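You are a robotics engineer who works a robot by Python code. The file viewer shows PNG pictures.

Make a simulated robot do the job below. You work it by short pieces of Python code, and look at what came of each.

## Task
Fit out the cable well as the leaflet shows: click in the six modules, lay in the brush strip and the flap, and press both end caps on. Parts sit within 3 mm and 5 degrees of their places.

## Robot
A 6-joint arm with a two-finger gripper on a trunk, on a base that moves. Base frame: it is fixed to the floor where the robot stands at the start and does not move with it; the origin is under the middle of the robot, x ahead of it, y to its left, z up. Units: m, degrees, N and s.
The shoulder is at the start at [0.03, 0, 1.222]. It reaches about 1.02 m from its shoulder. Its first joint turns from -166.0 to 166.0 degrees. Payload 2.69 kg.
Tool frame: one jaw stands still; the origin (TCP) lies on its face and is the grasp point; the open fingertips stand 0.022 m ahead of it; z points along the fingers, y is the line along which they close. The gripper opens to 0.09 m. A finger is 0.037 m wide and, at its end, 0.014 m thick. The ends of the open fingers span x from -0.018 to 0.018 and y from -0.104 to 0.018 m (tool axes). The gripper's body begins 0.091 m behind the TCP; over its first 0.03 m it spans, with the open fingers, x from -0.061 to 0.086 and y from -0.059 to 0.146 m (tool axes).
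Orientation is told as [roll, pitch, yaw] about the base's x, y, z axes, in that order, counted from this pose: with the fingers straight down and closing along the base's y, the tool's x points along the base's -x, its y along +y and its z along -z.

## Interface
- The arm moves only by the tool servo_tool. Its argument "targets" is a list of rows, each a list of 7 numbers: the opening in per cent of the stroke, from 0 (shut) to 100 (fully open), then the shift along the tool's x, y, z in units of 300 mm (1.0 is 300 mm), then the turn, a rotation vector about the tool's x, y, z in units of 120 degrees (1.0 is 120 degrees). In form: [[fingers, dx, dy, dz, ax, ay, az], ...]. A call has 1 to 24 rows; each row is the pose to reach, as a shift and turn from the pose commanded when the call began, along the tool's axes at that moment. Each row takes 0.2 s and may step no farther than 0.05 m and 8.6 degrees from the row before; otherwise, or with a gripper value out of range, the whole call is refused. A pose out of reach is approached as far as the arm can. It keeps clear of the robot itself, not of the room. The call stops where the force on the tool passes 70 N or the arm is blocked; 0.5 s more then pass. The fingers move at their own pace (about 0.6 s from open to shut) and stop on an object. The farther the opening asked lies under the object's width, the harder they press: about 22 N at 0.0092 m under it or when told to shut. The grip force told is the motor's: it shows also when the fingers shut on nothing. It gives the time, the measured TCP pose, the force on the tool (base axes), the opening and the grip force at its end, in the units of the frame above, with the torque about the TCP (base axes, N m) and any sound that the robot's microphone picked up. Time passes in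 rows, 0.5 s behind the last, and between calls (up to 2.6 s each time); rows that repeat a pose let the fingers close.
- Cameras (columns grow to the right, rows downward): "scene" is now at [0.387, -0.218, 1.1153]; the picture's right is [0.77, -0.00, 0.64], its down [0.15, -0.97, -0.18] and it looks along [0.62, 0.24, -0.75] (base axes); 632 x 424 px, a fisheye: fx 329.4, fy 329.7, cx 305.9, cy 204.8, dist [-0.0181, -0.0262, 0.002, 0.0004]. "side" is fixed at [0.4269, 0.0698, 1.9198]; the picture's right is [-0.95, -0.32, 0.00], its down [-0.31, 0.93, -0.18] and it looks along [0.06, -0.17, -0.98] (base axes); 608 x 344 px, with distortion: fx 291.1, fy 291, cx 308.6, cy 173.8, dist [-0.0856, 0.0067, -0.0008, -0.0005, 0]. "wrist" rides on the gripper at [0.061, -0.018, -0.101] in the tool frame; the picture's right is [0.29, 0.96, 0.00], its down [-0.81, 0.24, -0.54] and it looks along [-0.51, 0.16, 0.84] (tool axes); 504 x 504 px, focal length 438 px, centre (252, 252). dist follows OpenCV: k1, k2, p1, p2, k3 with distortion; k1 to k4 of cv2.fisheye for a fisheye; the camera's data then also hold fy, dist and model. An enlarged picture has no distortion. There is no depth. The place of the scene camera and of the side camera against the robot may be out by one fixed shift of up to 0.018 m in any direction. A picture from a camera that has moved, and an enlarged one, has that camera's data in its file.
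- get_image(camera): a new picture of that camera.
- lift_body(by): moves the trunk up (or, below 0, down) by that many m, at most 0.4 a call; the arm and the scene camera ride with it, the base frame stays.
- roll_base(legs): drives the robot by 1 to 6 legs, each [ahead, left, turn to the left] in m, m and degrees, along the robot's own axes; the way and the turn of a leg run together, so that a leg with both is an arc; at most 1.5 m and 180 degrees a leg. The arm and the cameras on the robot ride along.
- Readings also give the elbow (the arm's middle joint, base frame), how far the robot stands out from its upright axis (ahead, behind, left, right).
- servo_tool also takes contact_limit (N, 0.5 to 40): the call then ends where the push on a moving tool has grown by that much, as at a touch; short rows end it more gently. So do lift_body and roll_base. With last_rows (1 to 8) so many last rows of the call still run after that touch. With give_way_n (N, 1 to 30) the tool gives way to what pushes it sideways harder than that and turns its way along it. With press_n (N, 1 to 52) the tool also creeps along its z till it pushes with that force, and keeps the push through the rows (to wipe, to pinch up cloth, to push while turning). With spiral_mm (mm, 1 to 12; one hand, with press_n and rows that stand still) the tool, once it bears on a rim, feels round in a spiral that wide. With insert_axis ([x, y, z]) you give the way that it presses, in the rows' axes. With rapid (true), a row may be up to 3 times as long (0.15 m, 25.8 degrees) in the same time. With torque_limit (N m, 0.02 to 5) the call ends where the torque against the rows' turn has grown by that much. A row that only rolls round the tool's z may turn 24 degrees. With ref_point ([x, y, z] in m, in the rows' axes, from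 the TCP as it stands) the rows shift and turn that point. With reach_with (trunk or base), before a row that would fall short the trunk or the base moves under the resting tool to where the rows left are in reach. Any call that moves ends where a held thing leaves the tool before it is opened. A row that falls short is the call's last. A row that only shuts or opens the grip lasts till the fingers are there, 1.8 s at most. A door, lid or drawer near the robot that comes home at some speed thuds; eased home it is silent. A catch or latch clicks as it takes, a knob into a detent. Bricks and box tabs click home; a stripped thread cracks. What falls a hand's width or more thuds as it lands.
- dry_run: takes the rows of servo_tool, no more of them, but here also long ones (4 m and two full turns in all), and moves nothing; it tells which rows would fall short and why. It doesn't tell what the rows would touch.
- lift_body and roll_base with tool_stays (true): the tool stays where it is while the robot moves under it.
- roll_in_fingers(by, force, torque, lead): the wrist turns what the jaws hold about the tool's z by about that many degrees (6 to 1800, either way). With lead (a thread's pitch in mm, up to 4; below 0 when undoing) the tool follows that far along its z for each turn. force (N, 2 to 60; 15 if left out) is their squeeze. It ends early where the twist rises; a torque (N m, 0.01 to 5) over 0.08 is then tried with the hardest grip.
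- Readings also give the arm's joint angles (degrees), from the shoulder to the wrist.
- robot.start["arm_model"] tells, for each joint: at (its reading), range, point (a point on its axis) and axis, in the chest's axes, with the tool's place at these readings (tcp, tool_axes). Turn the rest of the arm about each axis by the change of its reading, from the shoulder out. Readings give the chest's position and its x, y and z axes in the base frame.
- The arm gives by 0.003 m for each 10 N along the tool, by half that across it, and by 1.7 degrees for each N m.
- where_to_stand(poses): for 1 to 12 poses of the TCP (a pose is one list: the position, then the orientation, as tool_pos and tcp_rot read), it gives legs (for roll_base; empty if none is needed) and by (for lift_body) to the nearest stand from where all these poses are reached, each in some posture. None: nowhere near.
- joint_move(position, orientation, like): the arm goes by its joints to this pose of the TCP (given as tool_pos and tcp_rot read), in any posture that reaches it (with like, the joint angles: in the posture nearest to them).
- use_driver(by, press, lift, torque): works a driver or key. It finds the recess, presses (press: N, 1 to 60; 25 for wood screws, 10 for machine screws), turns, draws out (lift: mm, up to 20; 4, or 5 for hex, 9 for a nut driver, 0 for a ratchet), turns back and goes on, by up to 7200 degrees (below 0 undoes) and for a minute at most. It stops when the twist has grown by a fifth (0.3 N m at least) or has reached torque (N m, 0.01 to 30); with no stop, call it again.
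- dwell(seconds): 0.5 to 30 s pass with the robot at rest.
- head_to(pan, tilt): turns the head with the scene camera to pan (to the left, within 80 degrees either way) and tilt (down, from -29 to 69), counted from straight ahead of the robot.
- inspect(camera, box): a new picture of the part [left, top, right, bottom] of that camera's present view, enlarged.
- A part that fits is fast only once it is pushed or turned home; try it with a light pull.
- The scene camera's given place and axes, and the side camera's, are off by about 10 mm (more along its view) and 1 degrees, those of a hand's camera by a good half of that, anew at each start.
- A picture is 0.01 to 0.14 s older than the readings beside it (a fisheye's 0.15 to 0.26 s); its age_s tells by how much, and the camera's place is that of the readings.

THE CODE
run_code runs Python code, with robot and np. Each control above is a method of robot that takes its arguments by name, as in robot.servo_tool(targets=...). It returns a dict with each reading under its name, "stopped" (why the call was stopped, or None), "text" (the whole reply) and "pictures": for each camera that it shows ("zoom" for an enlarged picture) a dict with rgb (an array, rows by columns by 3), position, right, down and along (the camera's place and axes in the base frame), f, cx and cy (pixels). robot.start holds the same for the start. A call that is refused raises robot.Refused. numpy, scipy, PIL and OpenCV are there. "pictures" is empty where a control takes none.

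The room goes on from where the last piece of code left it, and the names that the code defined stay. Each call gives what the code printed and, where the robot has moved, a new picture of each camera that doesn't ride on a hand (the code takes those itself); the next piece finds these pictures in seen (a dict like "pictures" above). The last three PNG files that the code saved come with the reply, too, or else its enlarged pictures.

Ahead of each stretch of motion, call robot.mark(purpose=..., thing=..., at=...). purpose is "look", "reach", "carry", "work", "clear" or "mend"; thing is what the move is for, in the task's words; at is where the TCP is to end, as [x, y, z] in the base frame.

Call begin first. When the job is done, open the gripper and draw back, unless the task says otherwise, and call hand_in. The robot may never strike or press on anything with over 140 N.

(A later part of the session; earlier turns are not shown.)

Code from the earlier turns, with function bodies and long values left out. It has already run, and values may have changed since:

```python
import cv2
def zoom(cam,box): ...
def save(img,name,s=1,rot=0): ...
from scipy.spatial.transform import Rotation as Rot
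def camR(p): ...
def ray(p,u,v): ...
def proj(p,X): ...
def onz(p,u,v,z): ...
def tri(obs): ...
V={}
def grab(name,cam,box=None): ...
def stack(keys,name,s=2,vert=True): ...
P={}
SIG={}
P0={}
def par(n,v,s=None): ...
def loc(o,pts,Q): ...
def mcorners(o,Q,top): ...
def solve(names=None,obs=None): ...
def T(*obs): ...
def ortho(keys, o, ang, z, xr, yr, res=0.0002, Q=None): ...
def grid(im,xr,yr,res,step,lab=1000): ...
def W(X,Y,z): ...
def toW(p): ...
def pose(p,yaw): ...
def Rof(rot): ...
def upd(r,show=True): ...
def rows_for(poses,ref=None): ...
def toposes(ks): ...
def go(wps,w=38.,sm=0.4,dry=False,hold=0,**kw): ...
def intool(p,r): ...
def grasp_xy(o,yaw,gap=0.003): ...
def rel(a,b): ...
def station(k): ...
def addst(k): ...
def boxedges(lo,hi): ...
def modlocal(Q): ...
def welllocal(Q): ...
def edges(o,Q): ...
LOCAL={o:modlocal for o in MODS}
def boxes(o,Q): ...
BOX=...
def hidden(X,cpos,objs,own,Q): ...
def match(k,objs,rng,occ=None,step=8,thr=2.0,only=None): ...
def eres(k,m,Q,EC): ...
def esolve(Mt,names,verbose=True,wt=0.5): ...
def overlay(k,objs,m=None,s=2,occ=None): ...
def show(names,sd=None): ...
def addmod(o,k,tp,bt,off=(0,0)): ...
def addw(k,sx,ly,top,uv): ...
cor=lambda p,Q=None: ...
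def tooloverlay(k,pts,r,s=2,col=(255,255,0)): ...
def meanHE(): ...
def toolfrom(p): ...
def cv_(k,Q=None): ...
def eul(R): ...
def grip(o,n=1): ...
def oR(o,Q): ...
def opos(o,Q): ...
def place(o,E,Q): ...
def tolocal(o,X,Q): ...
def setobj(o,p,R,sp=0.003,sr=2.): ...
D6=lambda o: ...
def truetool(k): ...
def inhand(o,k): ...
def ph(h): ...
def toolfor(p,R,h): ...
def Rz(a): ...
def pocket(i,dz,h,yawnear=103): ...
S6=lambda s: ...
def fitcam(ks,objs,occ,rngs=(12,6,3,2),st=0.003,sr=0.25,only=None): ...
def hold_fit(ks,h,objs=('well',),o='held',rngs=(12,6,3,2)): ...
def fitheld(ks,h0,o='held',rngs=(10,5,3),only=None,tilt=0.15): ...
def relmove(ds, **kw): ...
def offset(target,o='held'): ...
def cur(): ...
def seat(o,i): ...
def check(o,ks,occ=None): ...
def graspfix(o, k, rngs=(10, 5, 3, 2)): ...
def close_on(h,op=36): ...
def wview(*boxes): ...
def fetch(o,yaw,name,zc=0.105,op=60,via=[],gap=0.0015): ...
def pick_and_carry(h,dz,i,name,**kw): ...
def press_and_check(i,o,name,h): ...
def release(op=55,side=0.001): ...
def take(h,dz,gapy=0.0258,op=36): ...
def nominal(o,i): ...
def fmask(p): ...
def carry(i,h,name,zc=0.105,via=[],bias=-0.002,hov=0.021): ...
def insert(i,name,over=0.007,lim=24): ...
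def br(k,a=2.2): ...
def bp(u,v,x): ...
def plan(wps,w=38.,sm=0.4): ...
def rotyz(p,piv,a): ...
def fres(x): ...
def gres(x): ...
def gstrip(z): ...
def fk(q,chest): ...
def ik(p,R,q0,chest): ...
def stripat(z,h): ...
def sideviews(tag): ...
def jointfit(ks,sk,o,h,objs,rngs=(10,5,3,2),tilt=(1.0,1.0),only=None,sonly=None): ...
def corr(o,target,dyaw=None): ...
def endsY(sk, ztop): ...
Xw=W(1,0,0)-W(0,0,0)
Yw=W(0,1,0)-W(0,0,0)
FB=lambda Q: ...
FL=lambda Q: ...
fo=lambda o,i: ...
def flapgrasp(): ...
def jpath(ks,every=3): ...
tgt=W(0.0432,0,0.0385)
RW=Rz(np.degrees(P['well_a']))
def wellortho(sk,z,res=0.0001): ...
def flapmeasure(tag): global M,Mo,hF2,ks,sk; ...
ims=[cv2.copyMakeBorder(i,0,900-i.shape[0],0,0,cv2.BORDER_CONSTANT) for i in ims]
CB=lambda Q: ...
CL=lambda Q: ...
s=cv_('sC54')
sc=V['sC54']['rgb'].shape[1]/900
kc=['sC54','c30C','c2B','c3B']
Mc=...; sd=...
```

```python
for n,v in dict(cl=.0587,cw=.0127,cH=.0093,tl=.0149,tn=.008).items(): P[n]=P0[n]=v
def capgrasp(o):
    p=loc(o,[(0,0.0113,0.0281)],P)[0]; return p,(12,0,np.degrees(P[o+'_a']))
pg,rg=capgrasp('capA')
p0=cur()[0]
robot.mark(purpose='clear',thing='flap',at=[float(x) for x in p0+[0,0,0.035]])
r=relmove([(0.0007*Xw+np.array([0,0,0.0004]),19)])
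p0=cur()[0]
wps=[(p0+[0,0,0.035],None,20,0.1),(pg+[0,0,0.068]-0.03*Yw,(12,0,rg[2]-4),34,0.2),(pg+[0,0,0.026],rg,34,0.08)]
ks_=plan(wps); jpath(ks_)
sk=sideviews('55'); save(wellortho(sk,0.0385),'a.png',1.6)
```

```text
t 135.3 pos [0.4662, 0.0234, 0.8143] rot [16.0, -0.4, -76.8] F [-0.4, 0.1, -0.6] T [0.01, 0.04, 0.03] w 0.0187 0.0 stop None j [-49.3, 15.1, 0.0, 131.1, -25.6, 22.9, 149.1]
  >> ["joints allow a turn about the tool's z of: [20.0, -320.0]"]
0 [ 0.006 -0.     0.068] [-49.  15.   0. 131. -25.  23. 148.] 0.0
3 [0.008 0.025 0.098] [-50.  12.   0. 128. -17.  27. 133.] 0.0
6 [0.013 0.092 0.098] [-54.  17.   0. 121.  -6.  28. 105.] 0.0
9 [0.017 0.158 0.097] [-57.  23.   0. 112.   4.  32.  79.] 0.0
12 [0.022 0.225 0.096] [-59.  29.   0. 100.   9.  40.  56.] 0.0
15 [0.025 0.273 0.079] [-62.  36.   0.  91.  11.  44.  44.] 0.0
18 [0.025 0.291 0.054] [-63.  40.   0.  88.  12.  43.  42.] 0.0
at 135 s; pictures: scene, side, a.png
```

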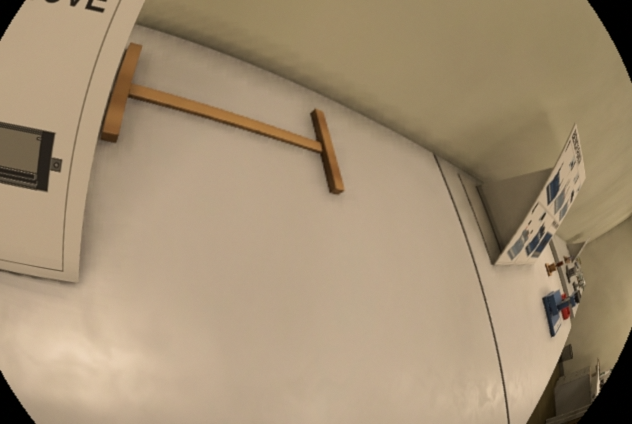

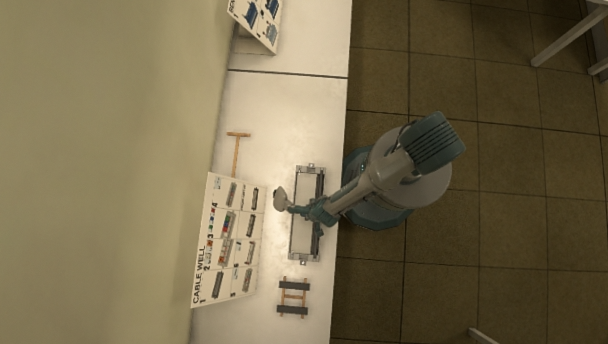

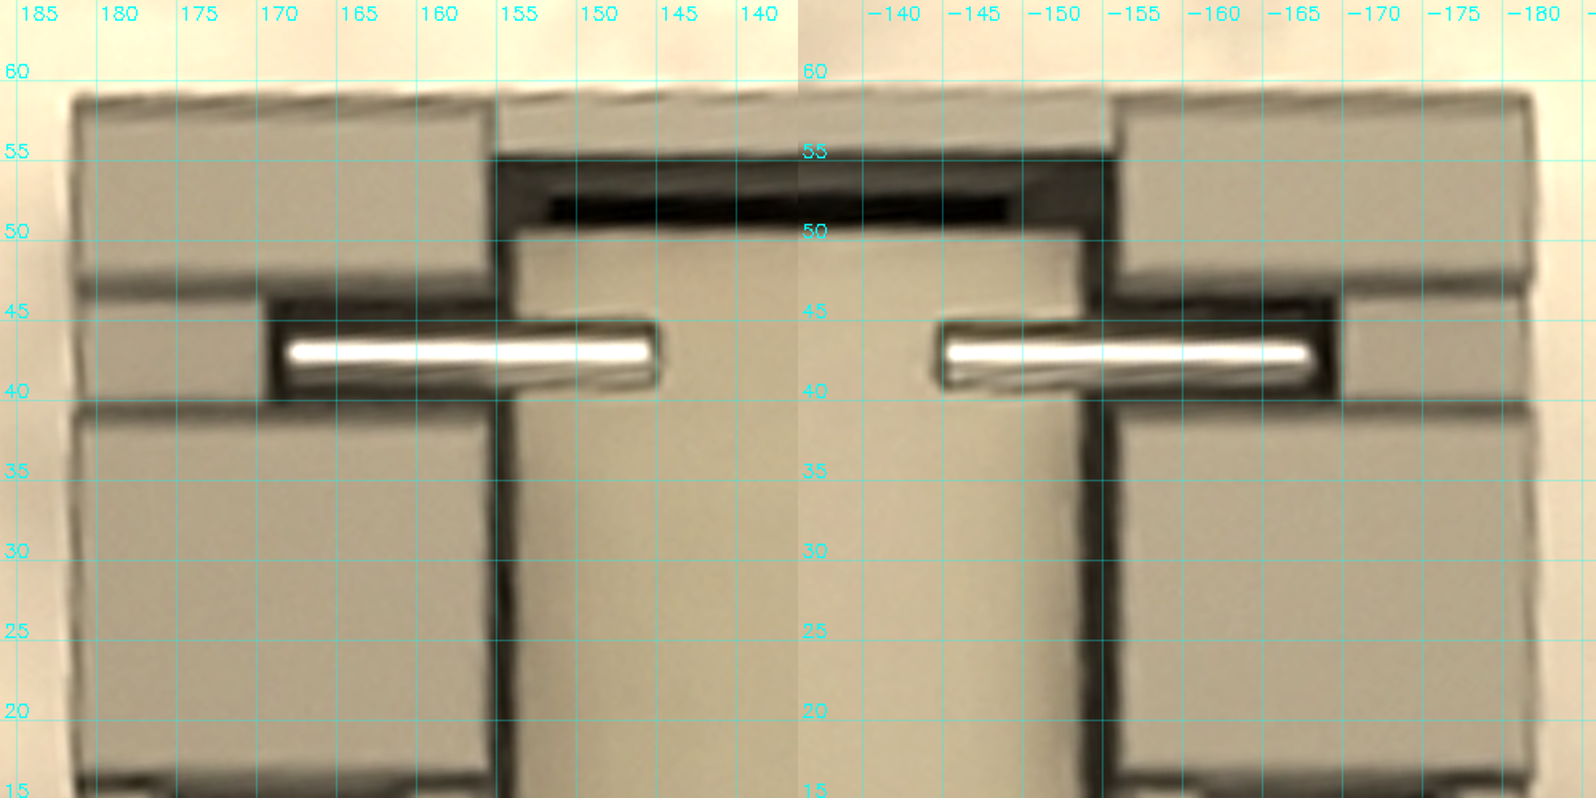

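```python
setobj('flap_in',tgt,RW)
robot.mark(purpose='reach',thing='end cap',at=[float(x) for x in pg])
go(wps)
ks=wview([110,60,420,370])
M=fitcam(ks,['capA'],['capA'],rngs=(8,4,2))
pt,Rt=truetool(ks[0]); print(tolocal('capA',pt,P)*1000,eul(Rt),tolocal('capA',pg,P)*1000, tolocal('capA',cur()[0],P)*1000)
save(np.hstack([overlay(k,['capA'],M[k]) for k in ks]),'b.png',0.9)
```

```text
t 139.5 pos [0.4182, 0.3095, 0.8087] rot [12.2, 0.2, 13.7] F [-1.3, 0.0, -0.2] T [0.02, 0.01, 0.02] w 0.0338 0.1 stop None j [-62.6, 39.7, 0.0, 87.8, 11.7, 43.7, 41.6]
  >> ["joints allow a turn about the tool's z of: [130.0, -210.0]"]
{'w55': (89, 0.13), 'w55z': (113, 0.23)}
w55_tx -0.17±0.60 | w55_ty -2.33±0.78 | w55_tz -1.55±0.69 | w55_rx 0.08±0.24 | w55_ry -0.09±0.20 | w55_rz -0.07±0.15
[[-1.1288  9.8605 46.9454]] [12.0677  0.2887 13.5794] [[-0.0008 11.2979 18.2821]] [[ 1.5714 10.762  47.6026]]
at 140 s; pictures: scene, side, b.png
```

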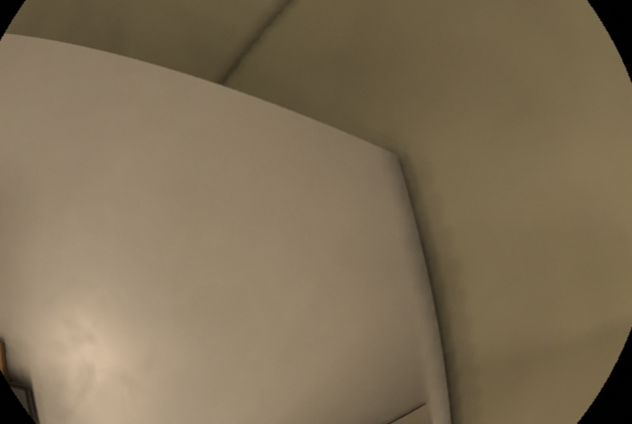

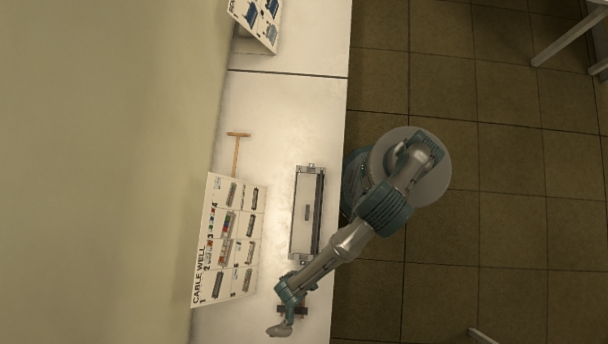

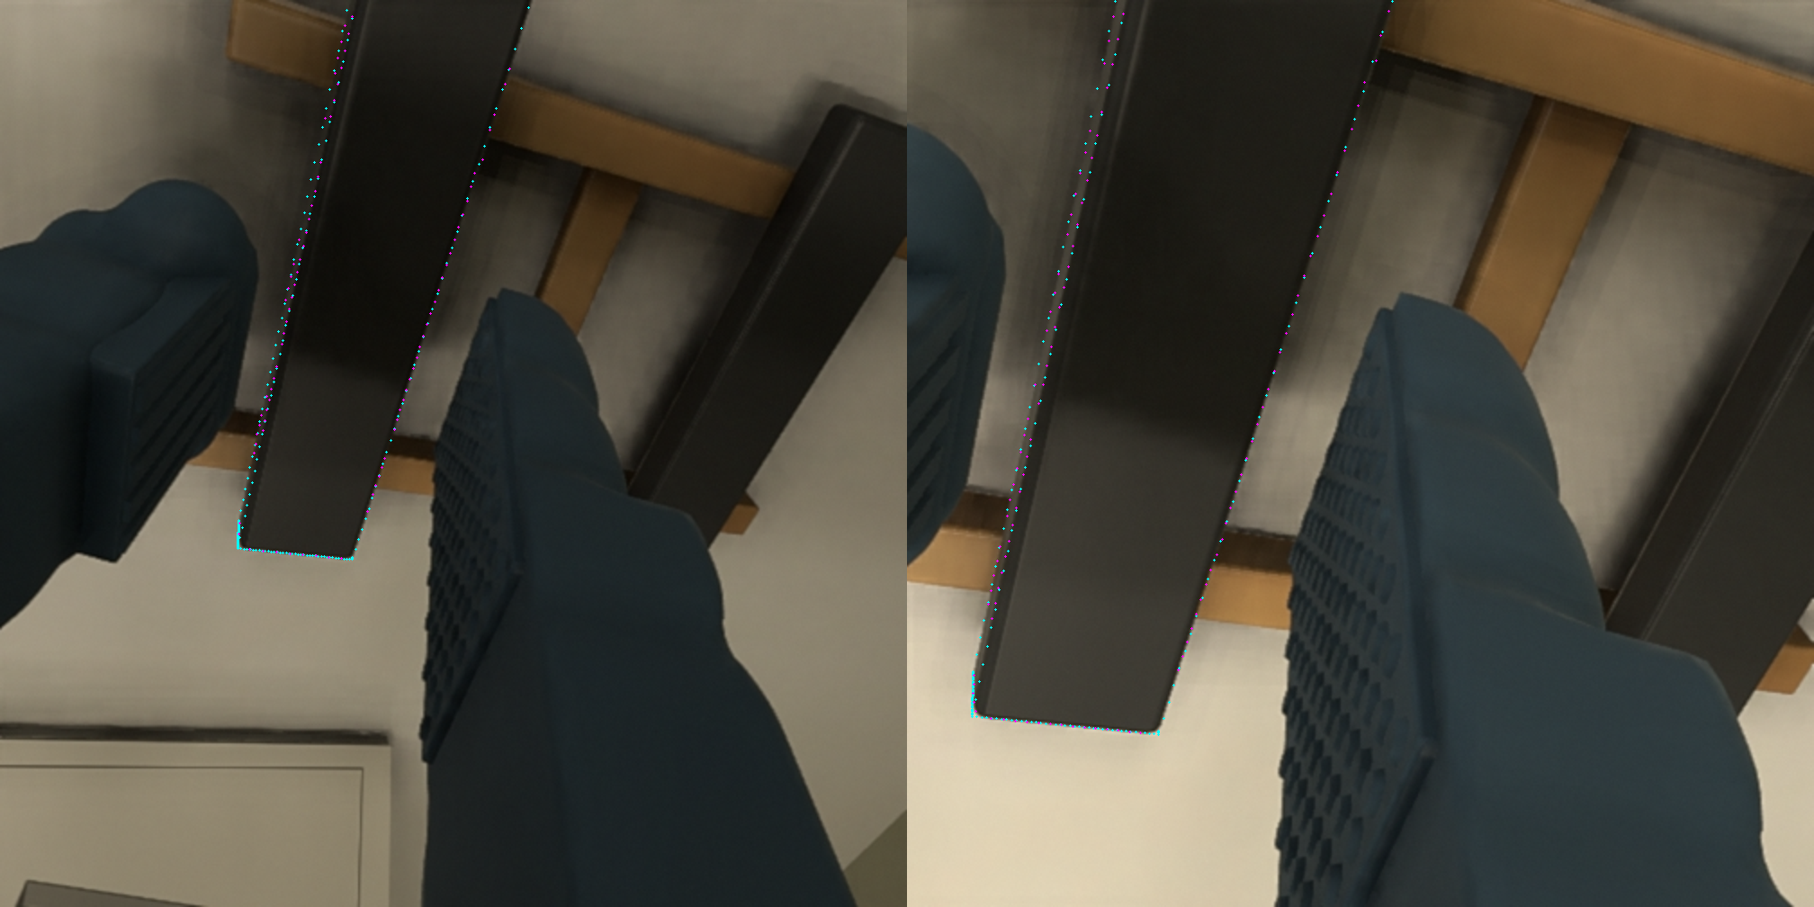

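```python
M=fitcam(ks,['capA','capB'],['capA','capB'],rngs=(4,3,2))
pt,Rt=truetool(ks[0]); print(tolocal('capA',pt,P)*1000,eul(Rt))
d=pg-pt; dl=np.array([d[0],d[1],0]); dz=np.array([0,0,d[2]])
r=relmove([(dl*0.7+dz*0.25,None),(dl+dz*0.55,None),(dl+dz*0.85,None),(dl+dz,None)])
ks=wview([110,60,420,370])
M=fitcam(ks,['capA','capB'],['capA','capB'],rngs=(8,4,2))
pt,Rt=truetool(ks[0]); print(tolocal('capA',pt,P)*1000,eul(Rt),tolocal('capA',pg,P)*1000, tolocal('capA',cur()[0],P)*1000)
save(np.hstack([overlay(k,['capA','capB'],M[k]) for k in ks]),'b.png',0.9)
```

```text
{'w55': (152, 0.24), 'w55z': (148, 0.23)}
w55_tx 0.76±0.45 | w55_ty -2.84±0.67 | w55_tz -1.31±0.26 | w55_rx 0.01±0.21 | w55_ry -0.40±0.14 | w55_rz -0.41±0.09
[[-1.3879 10.1592 46.6038]] [11.6631  0.0725 13.657 ]
t 140.7 pos [0.4203, 0.311, 0.7777] rot [12.2, 0.2, 13.6] F [0.2, -0.1, -0.4] T [0.01, -0.05, 0.0] w 0.0338 0.0 stop None j [-62.5, 42.3, 0.0, 88.1, 12.4, 40.8, 40.6]
  >> ["joints allow a turn about the tool's z of: [130.0, -210.0]"]
{'w56': (145, 0.23), 'w56z': (113, 0.34)}
w56_tx 1.10±0.47 | w56_ty -2.39±0.64 | w56_tz -0.53±0.46 | w56_rx 0.14±0.21 | w56_ry -0.33±0.16 | w56_rz -0.18±0.13
[[ 1.5684 11.41   17.112 ]] [11.8657  0.0895 13.5573] [[-0.0008 11.2979 18.2821]] [[ 4.0458 11.4987 17.5646]]
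at 141 s; pictures: scene, side, b.png
```

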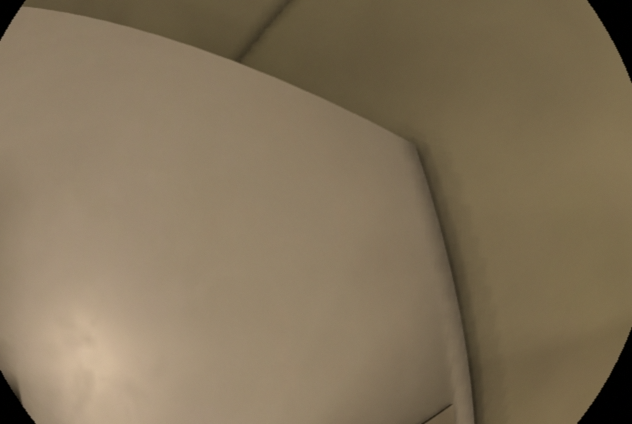

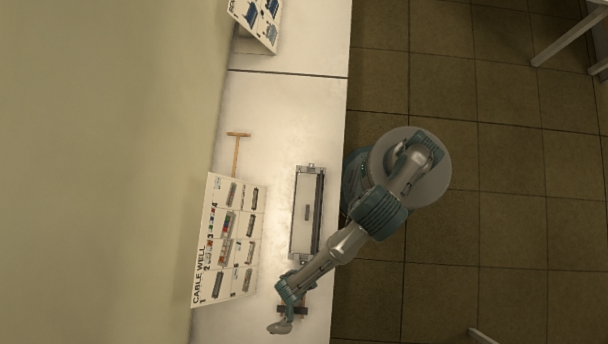

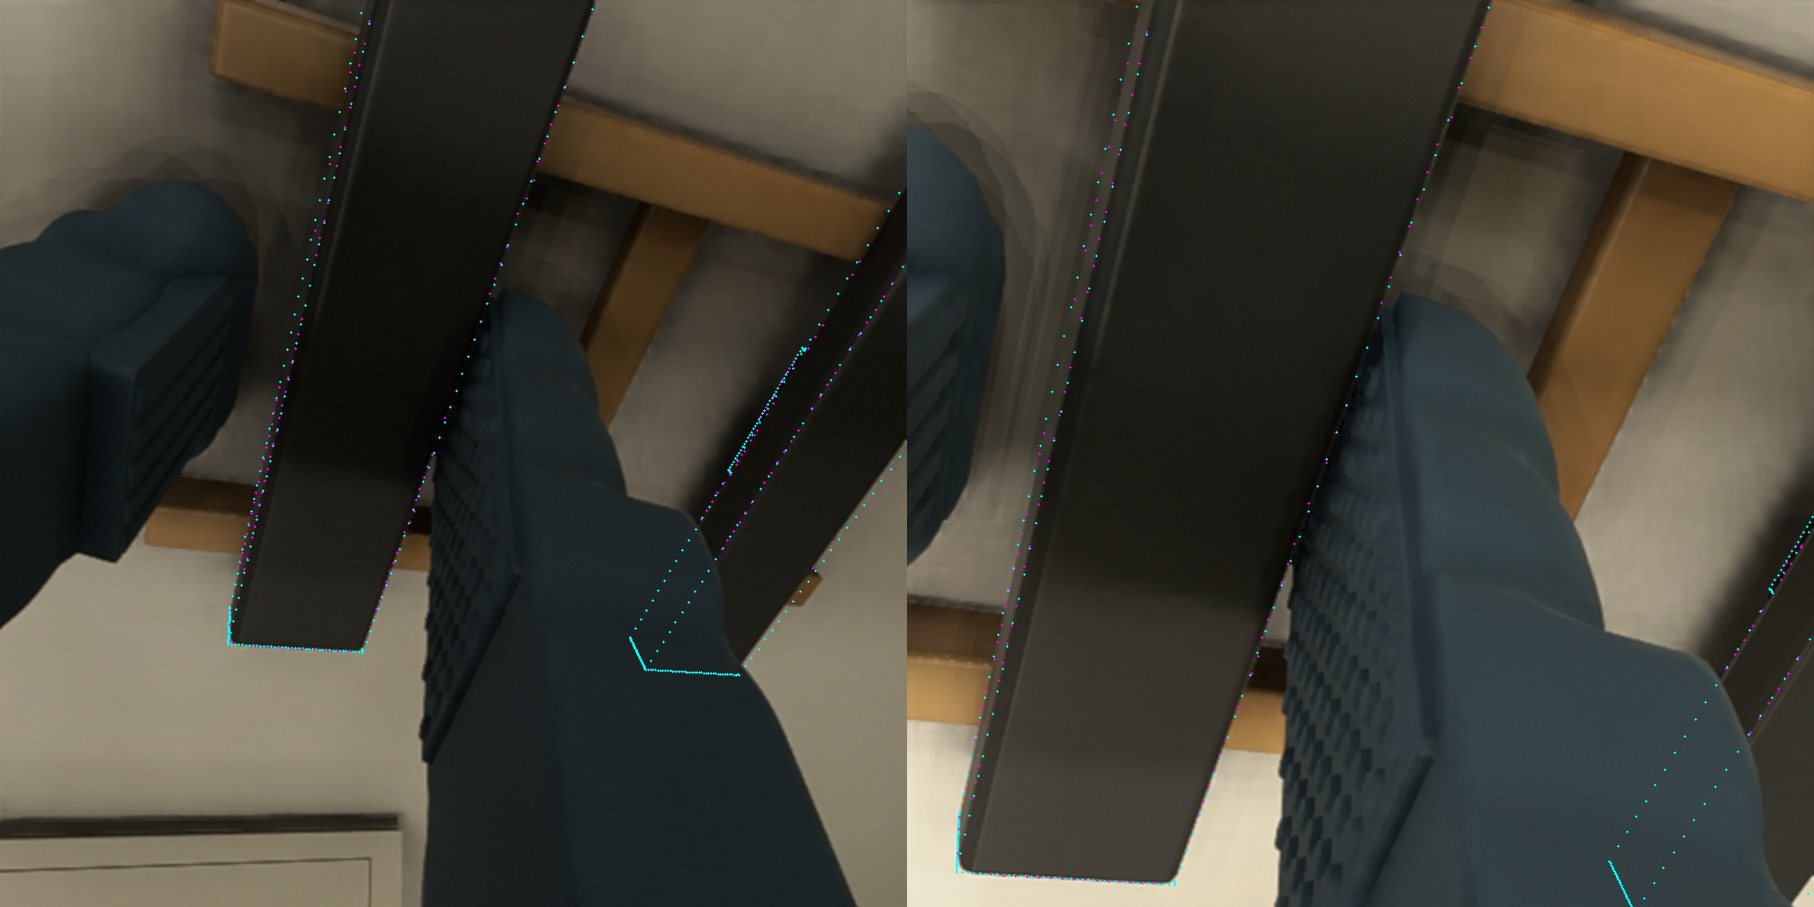

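```python
r=relmove([(-0.0012*Xw-0.0003*Yw+np.array([0,0,0.0015]),None)])
r=grip(10)
ks=wview([110,60,420,370])
M=fitcam(ks,['capB'],['capA','capB'],rngs=(8,4,2),st=0.002,sr=0.15)
h0=inhand('capA',ks[0]); ph(h0)
hC,M=fitheld(ks,h0,o='hc',rngs=(10,5,3),tilt=0.3)
print(Rot.from_matrix(RW.T@oR('hc',P)).as_euler('xyz',degrees=True),opos('hc',P)-opos('capA',P))
save(np.hstack([overlay(k,['hc','capB'],M[k]) for k in ks]),'b.png',0.9)
```

```text
t 141.1 pos [0.4198, 0.3114, 0.7817] rot [12.2, 0.1, 13.5] F [0.0, 0.0, -0.6] T [-0.01, -0.03, 0.01] w 0.0338 0.1 stop None j [-62.6, 42.1, 0.0, 88.2, 12.3, 40.8, 40.7]
  >> ["joints allow a turn about the tool's z of: [130.0, -210.0]"]
t 141.9 pos [0.4196, 0.311, 0.7814] rot [12.2, 0.2, 13.6] F [-0.7, 0.1, -0.9] T [0.0, -0.03, 0.04] w 0.0256 22.1 stop None j [-62.6, 42.1, 0.0, 88.3, 12.4, 40.9, 40.7]
  >> ['mean force: [0.33, 0.26, -0.16]', "joints allow a turn about the tool's z of: [130.0, -210.0]"]
{'w57': (77, 0.43), 'w57z': (20, 0.22)}
w57_tx -3.32±0.87 | w57_ty 0.44±1.68 | w57_tz -2.55±1.40 | w57_rx -0.05±0.14 | w57_ry 0.01±0.14 | w57_rz -0.03±0.13
in hand mm [  2.28 -12.13  19.26] axes [[-1.0, -0.002, 0.001], [-0.002, 0.977, 0.214], [-0.001, 0.214, -0.977]]
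{'w57': (93, 0.44), 'w57z': (89, 0.66)}
in hand mm [  2.81 -12.57  22.95] axes [[-1.0, -0.002, 0.001], [-0.002, 0.976, 0.219], [-0.001, 0.219, -0.976]]
[-0.3202  0.02    0.0793] [-0.0006  0.0002 -0.0037]
at 142 s; pictures: scene, side, b.png
```

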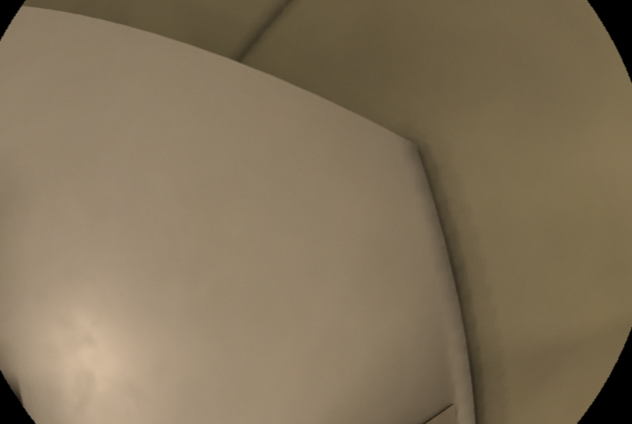

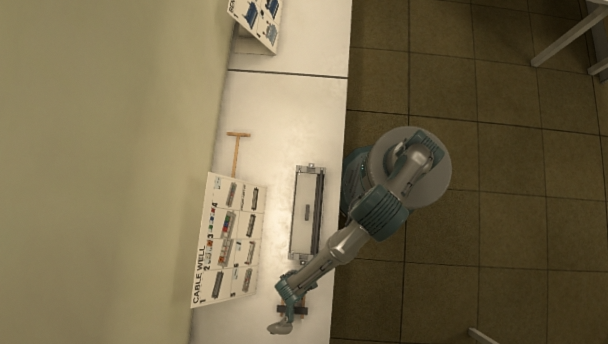

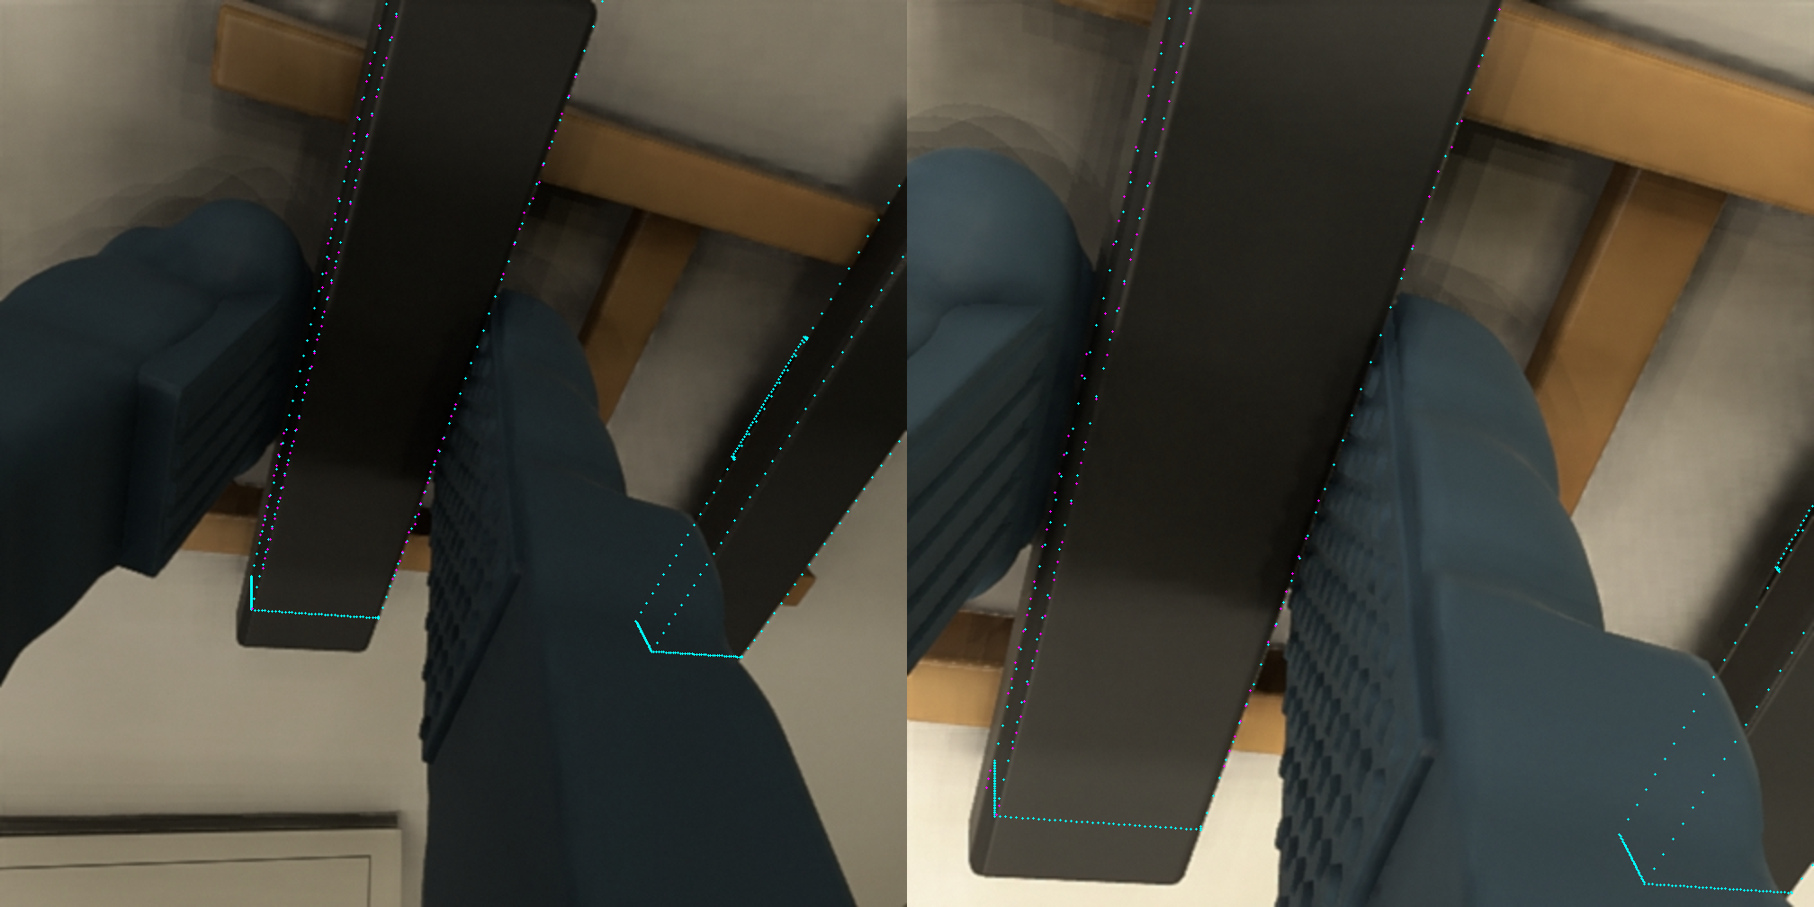

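```python
co=lambda o,i: (i in (0,3,7,5,4)) if o in ('hc','capA') else True
for a,b in zip(S6('w57'),S6('w56')): P[a]=P[b]
# rack as a further landmark
par('rkx',0.040,0.003);par('rkw',0.005,0.001);par('rkl',0.075,0.005);par('rkh',0.0097,0.0005);par('rcw',0.006,0.002);par('rch',0.006,0.003)
BOX['rack']=lambda Q:[((s*Q['rkx']-Q['rkw'],-Q['rkl'],0),(s*Q['rkx']+Q['rkw'],Q['rkl'],Q['rkh'])) for s in (1,-1)]+[((-Q['rkx']+Q['rkw'],-Q['rcw'],0),(Q['rkx']-Q['rkw'],Q['rcw'],Q['rch']))]
LOCAL['rack']=lambda Q:np.concatenate([boxedges(*b) for b in BOX['rack'](Q)])
pr=(opos('capA',P)+opos('capB',P))/2; pr[2]=P['zt']; setobj('rack',pr,RW); SIG['rack_z']=1e-5; SIG['rack_rp']=SIG['rack_rq']=1e-5
oc=['capA','capB','rack']
for rng in (10,6,3,2):
    Mr={k:match(k,['rack'],rng,occ=oc+['well'],step=8) for k in ('sC54','c30C','w55','w56')}
    sd=esolve(Mr,D6('rack')+['rkx','rkw','rkl','rkh','rcw','rch'])
show(D6('rack')+['rkx','rkw','rkl','rkh','rcw','rch'],sd)
M=fitcam(ks,['capB','rack'],oc,rngs=(8,4,2),st=0.003,sr=0.25)
h0=inhand('capA',ks[0]); ph(h0)
h0=(h0[0]+[0,0.001,0],h0[1])
hC,Mh=fitheld(ks,h0,o='hc',rngs=(8,5,3),tilt=0.2,only=co)
print(Rot.from_matrix(RW.T@oR('hc',P)).as_euler('xyz',degrees=True),RW.T@(opos('hc',P)-opos('capA',P)))
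save(np.hstack([overlay(k,['hc','capB','rack'],{**M[k],**Mh[k]}) for k in ks]),'b.png',0.9)
save(overlay('sC54',oc,Mr['sC54']),'a.png')
```

```text
{'sC54': (194, 0.84), 'c30C': (109, 1.26), 'w55': (110, 0.9), 'w56': (100, 1.38)}
{'sC54': (184, 0.75), 'c30C': (98, 1.21), 'w55': (100, 0.71), 'w56': (87, 0.54)}
{'sC54': (155, 0.59), 'c30C': (77, 0.42), 'w55': (72, 0.2), 'w56': (63, 0.28)}
{'sC54': (133, 0.54), 'c30C': (52, 0.24), 'w55': (58, 0.16), 'w56': (45, 0.24)}
rack_x 408.59±0.07 | rack_y 342.52±0.12 | rack_z -0.00±0.01 | rack_a 13.38±0.09 | rack_rp 0.00±0.00 | rack_rq 0.00±0.00 | rkx 39.93±0.07 | rkw 5.19±0.07 | rkl 74.71±0.16 | rkh 9.39±0.19 | rcw 5.82±0.11 | rch 4.13±0.22
{'w57': (115, 0.18), 'w57z': (81, 0.38)}
w57_tx 0.02±0.53 | w57_ty -2.86±0.51 | w57_tz -0.46±0.32 | w57_rx 0.01±0.20 | w57_ry -0.11±0.21 | w57_rz -0.02±0.17
in hand mm [ -0.34 -14.54  15.69] axes [[-1.0, -0.001, 0.002], [-0.001, 0.977, 0.212], [-0.002, 0.212, -0.977]]
{'w57': (57, 0.17), 'w57z': (66, 0.11)}
in hand mm [ -1.3  -13.54  17.02] axes [[-1.0, -0.002, 0.002], [-0.002, 0.977, 0.212], [-0.002, 0.212, -0.977]]
[-0.0215 -0.001  -0.0058] [ 0.001   0.0013 -0.0011]
at 142 s; pictures: b.png, a.png
```

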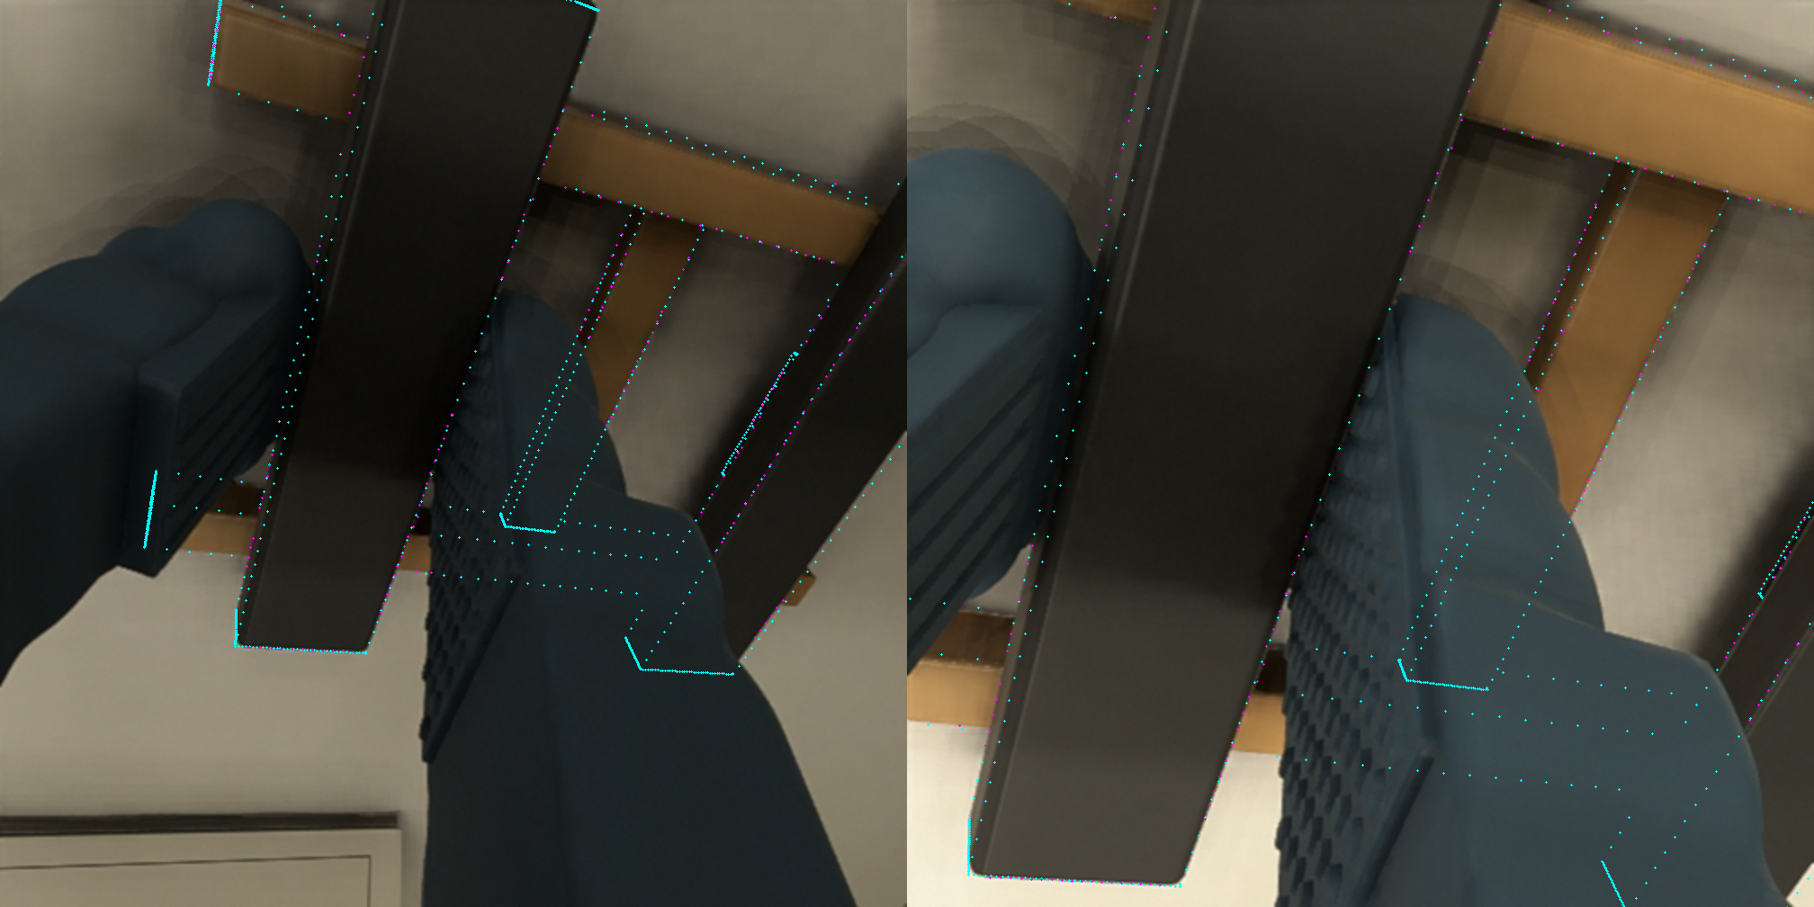

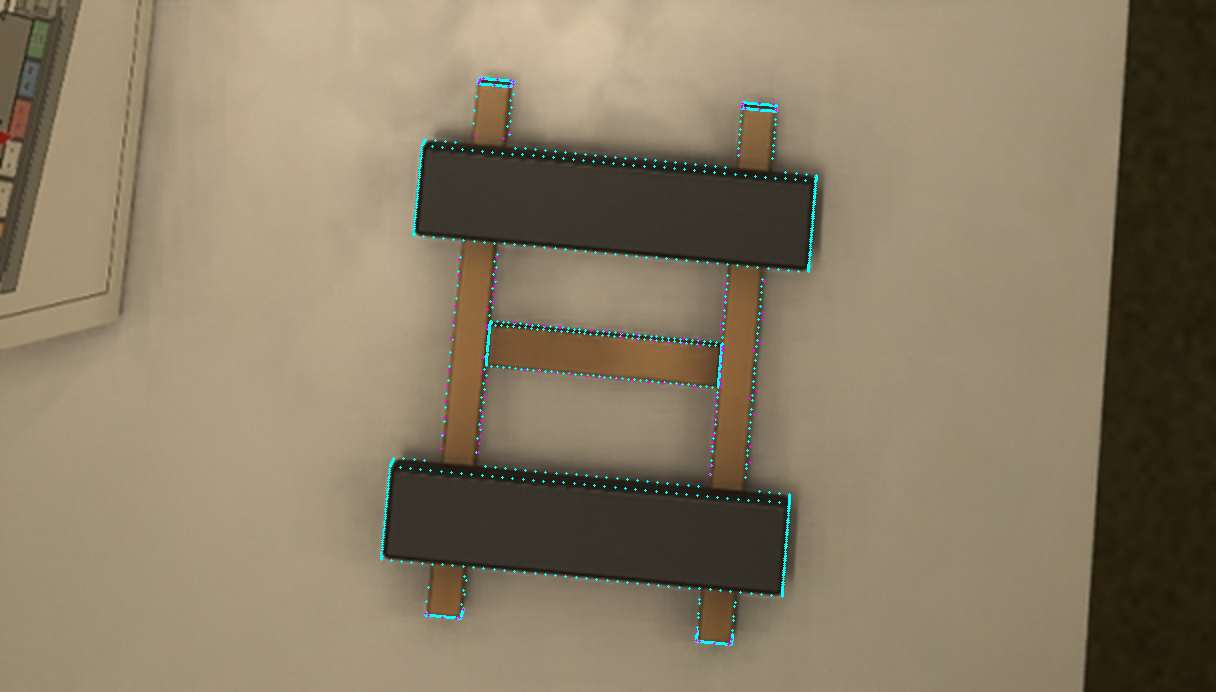

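```python
setobj('hc',opos('capA',P)+0.001*Yw,oR('capA',P)); SIG['hc_z']=0.0001; SIG['hc_rp']=SIG['hc_rq']=np.radians(0.1)
for rng in (5,3,2):
    Mh={k:match(k,['hc'],rng*V[k]['f']/438.5,step=6,only=co) for k in ks}; sd=esolve(Mh,D6('hc')+['cw'])
show(['cw'],sd); hC=inhand('hc',ks[0]); ph(hC); print(RW.T@(opos('hc',P)-opos('capA',P)))
kref=list(ks)
tg=W(0,0.168,0.0452); pT,RT=toolfor(tg,RW,hC); eT=eul(RT); print(pT,toW(pT),eT)
p0=cur()[0]
wps=[(p0+[0,0,0.058],None,None,0.12),(pT+[0,0,0.028]+0.01*Yw,tuple(eT),None,0.14),(pT+[0,0,0.016],None,None,0.05)]
ks_=plan(wps); jpath(ks_,1)
```

```text
{'w57': (58, 0.18), 'w57z': (58, 0.18)}
{'w57': (57, 0.15), 'w57z': (69, 0.16)}
{'w57': (51, 0.12), 'w57z': (64, 0.13)}
cw 12.55±0.07
in hand mm [ -0.08 -13.6   15.9 ] axes [[-1.0, -0.002, 0.002], [-0.002, 0.977, 0.212], [-0.002, 0.212, -0.977]]
[-0.0003  0.001  -0.    ]
[0.4185 0.1944 0.8145] [-0.0001  0.1779  0.0636] [12.2288  0.0979 13.5459]
0 [0.027 0.291 0.036] [-62.  41.   0.  89.  13.  41.  40.] 0.0
1 [0.027 0.291 0.053] [-62.  40.   0.  88.  12.  43.  41.] 0.0
2 [0.027 0.289 0.075] [-62.  38.   0.  88.  12.  45.  41.] 0.0
3 [0.023 0.276 0.087] [-62.  36.   0.  90.  12.  45.  41.] 0.0
4 [0.017 0.251 0.089] [-60.  33.   0.  95.  12.  44.  39.] 0.0
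5 [0.01  0.225 0.09 ] [-59.  30.   0. 100.  13.  42.  37.] 0.0
6 [0.003 0.2   0.09 ] [-58.  27.   0. 105.  14.  40.  35.] 0.0
7 [0.    0.185 0.087] [-57.  26.   0. 107.  14.  39.  33.] 0.0
8 [-0.     0.18   0.082] [-56.  26.   0. 108.  15.  38.  32.] 0.0
9 [-0.     0.178  0.08 ] [-56.  26.   0. 108.  15.  38.  32.] 0.0
at 142 s; pictures: none, as the robot has not moved
```

```python
robot.mark(purpose='carry',thing='end cap',at=[float(x) for x in pT])
wps[-1]=(pT+[0,0,0.015],None,None,0.05)
go(wps)
ks=wview([110,60,420,370],[0,0,250,250]); sk=sideviews('58')
pt,Rt=truetool(ks[0]); setobj('hc',pt+Rt@hC[0],Rt@hC[1])
ow=['well','strip_in','flap_in']
save(np.hstack([overlay(k,ow+['hc']) for k in ks[:2]]),'b.png',0.9); save(br(sk[1],1.3),'a.png',2)
```

```text
t 144.2 pos [0.4177, 0.1952, 0.8285] rot [12.3, 0.2, 13.5] F [0.0, -0.4, -0.8] T [0.01, 0.02, 0.0] w 0.0256 22.2 stop None j [-56.9, 26.6, 0.0, 108.1, 14.8, 37.6, 32.6]
  >> ["joints allow a turn about the tool's z of: [140.0, -200.0]"]
at 144 s; pictures: scene, side, b.png, a.png
```

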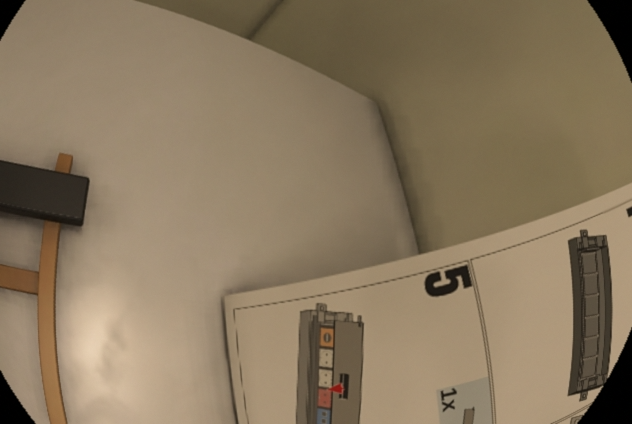

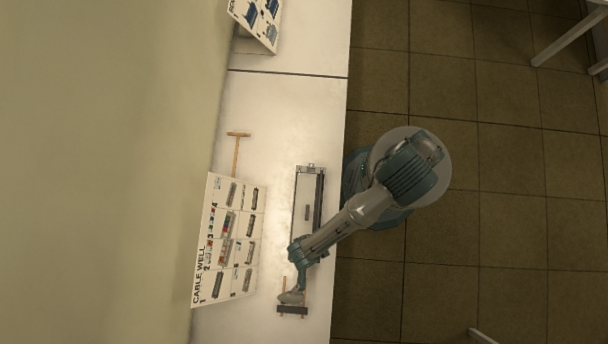

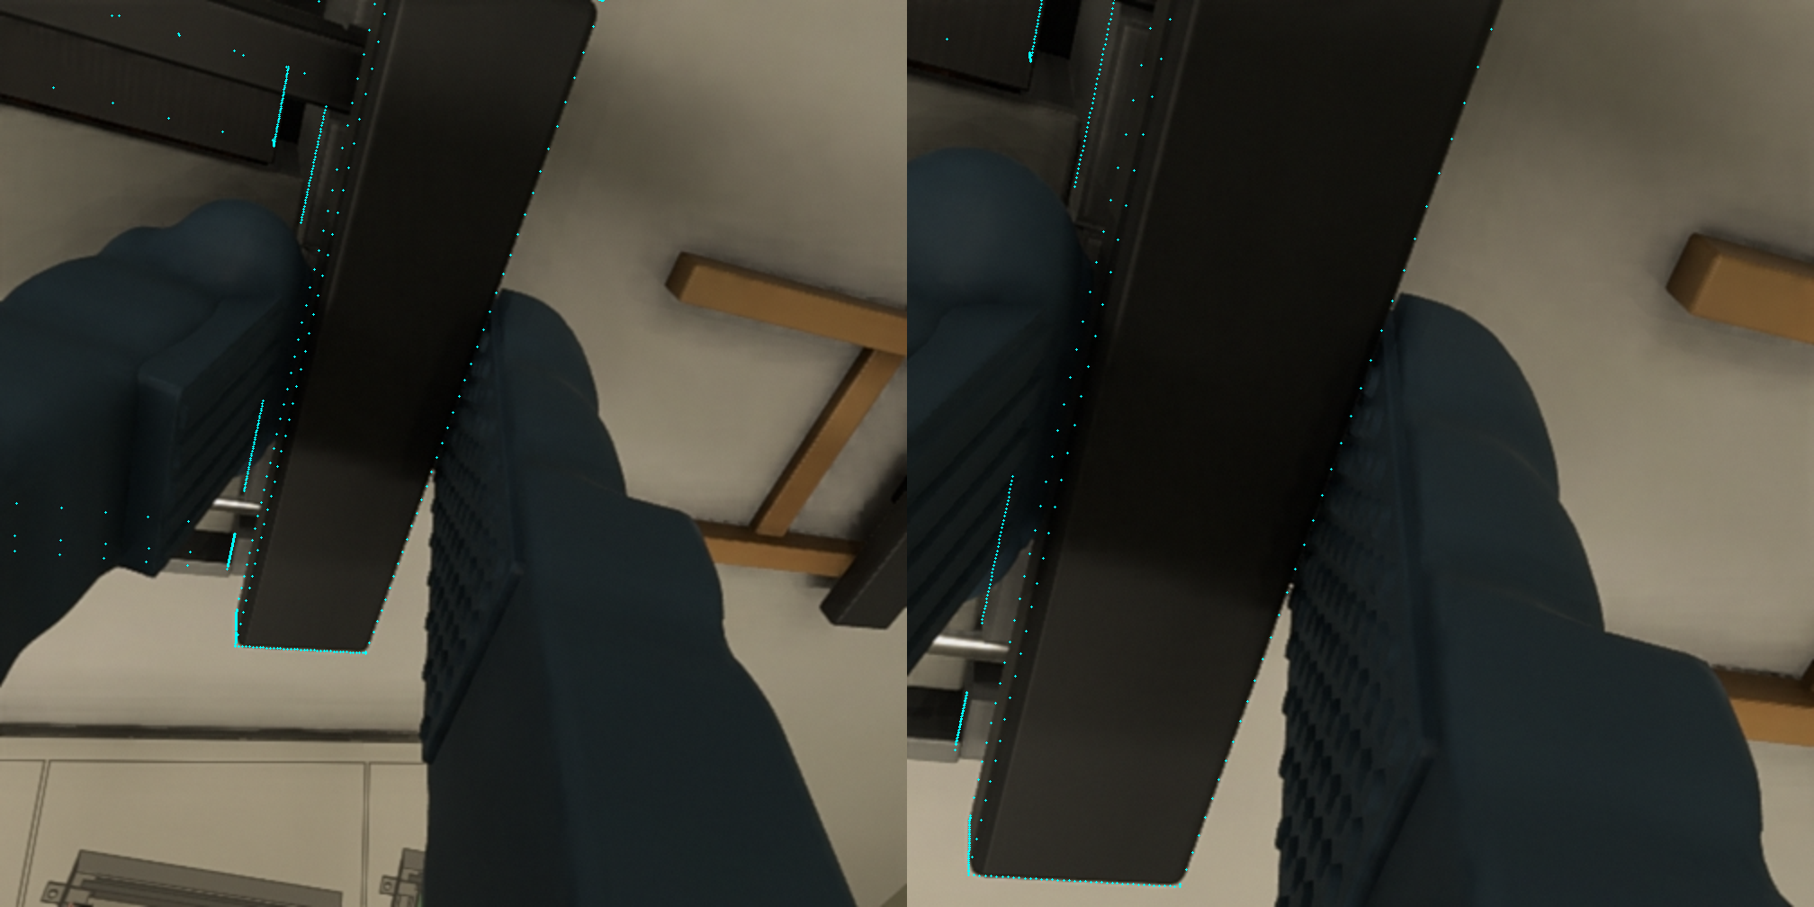

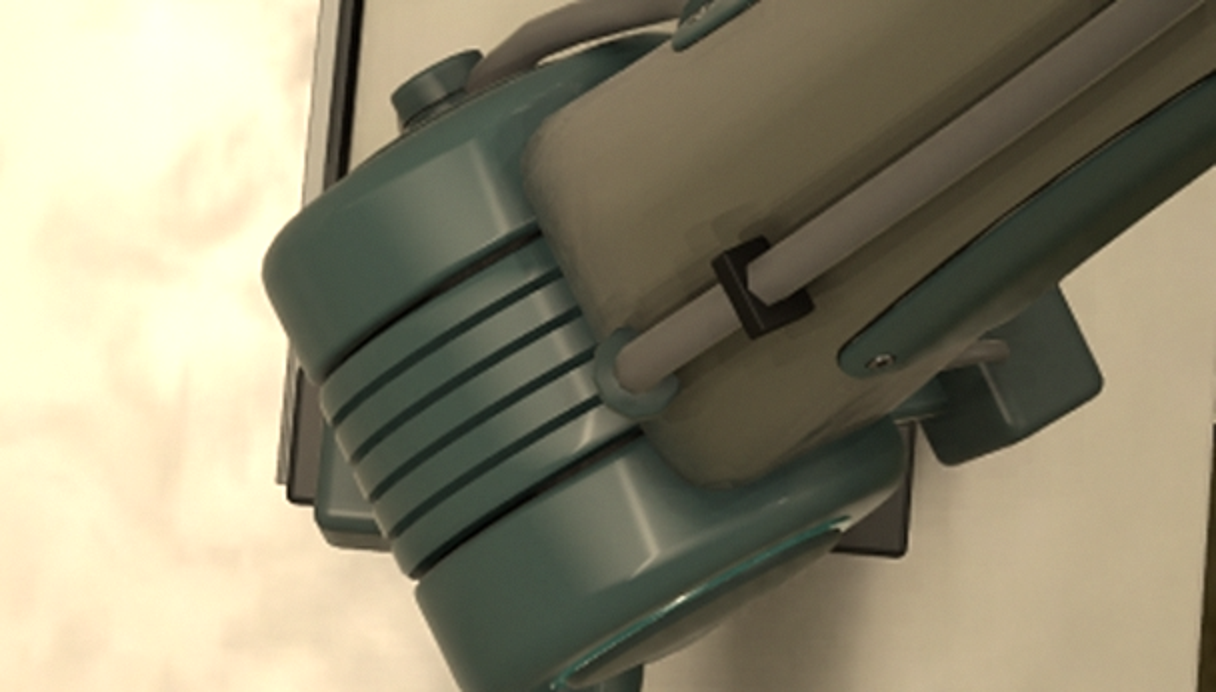

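```python
def capcheck(ks,sk,hC,objs,rngs=(14,7,4,2)):
    for n in range(2):
        pt,Rt=truetool(ks[0]); setobj('hc',pt+Rt@hC[0],Rt@hC[1])
        M=fitcam(ks,objs,objs+['hc'],rngs=rngs if n==0 else (3,2),only=fo)
    pt,Rt=truetool(ks[0]); setobj('hc',pt+Rt@hC[0],Rt@hC[1])
    print('cap in well mm',(toW(opos('hc',P))*1000).round(2),Rot.from_matrix(RW.T@oR('hc',P)).as_euler('xyz',degrees=True).round(2))
    return M
def caportho(k,sgn,z,res=0.00008):
    xr=(-0.068,0.068); yr=(0.148,0.192) if sgn>0 else (-0.192,-0.148)
    im=grid(cv2.convertScaleAbs(ortho([k],W(0,0,0),P['well_a'],P['zt']+z,xr,yr,res),alpha=1.5),xr,yr,res,0.005)
    return np.hstack([im[:400],im[-400:]])
M=capcheck(ks,sk,hC,ow+['rack','capB'])
zc=toW(opos('hc',P))[2]
save(np.vstack([caportho(sk[1],1,zc+0.009),caportho(sk[1],1,0.045),caportho('s55B',1,0.045)]),'a.png',1.5)
save(np.hstack([overlay(k,ow+['hc','rack','capB'],M[k]) for k in (ks[0],ks[2])]),'b.png',0.9)
```

```text
{'w58': (145, 0.39), 'w58z': (49, 0.65), 'w58y': (21, 0.12)}
w58_tx -0.10±0.56 | w58_ty -2.58±0.61 | w58_tz -2.85±0.66 | w58_rx -0.03±0.16 | w58_ry -0.06±0.17 | w58_rz -0.01±0.14
{'w58': (125, 0.22), 'w58z': (26, 0.61), 'w58y': (4, 0.05)}
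w58_tx -0.12±0.68 | w58_ty -2.34±0.72 | w58_tz -3.06±0.83 | w58_rx 0.05±0.19 | w58_ry -0.07±0.17 | w58_rz 0.01±0.15
cap in well mm [ -4.78 167.75  58.96] [0.12 0.08 0.01]
at 144 s; pictures: a.png, b.png
```

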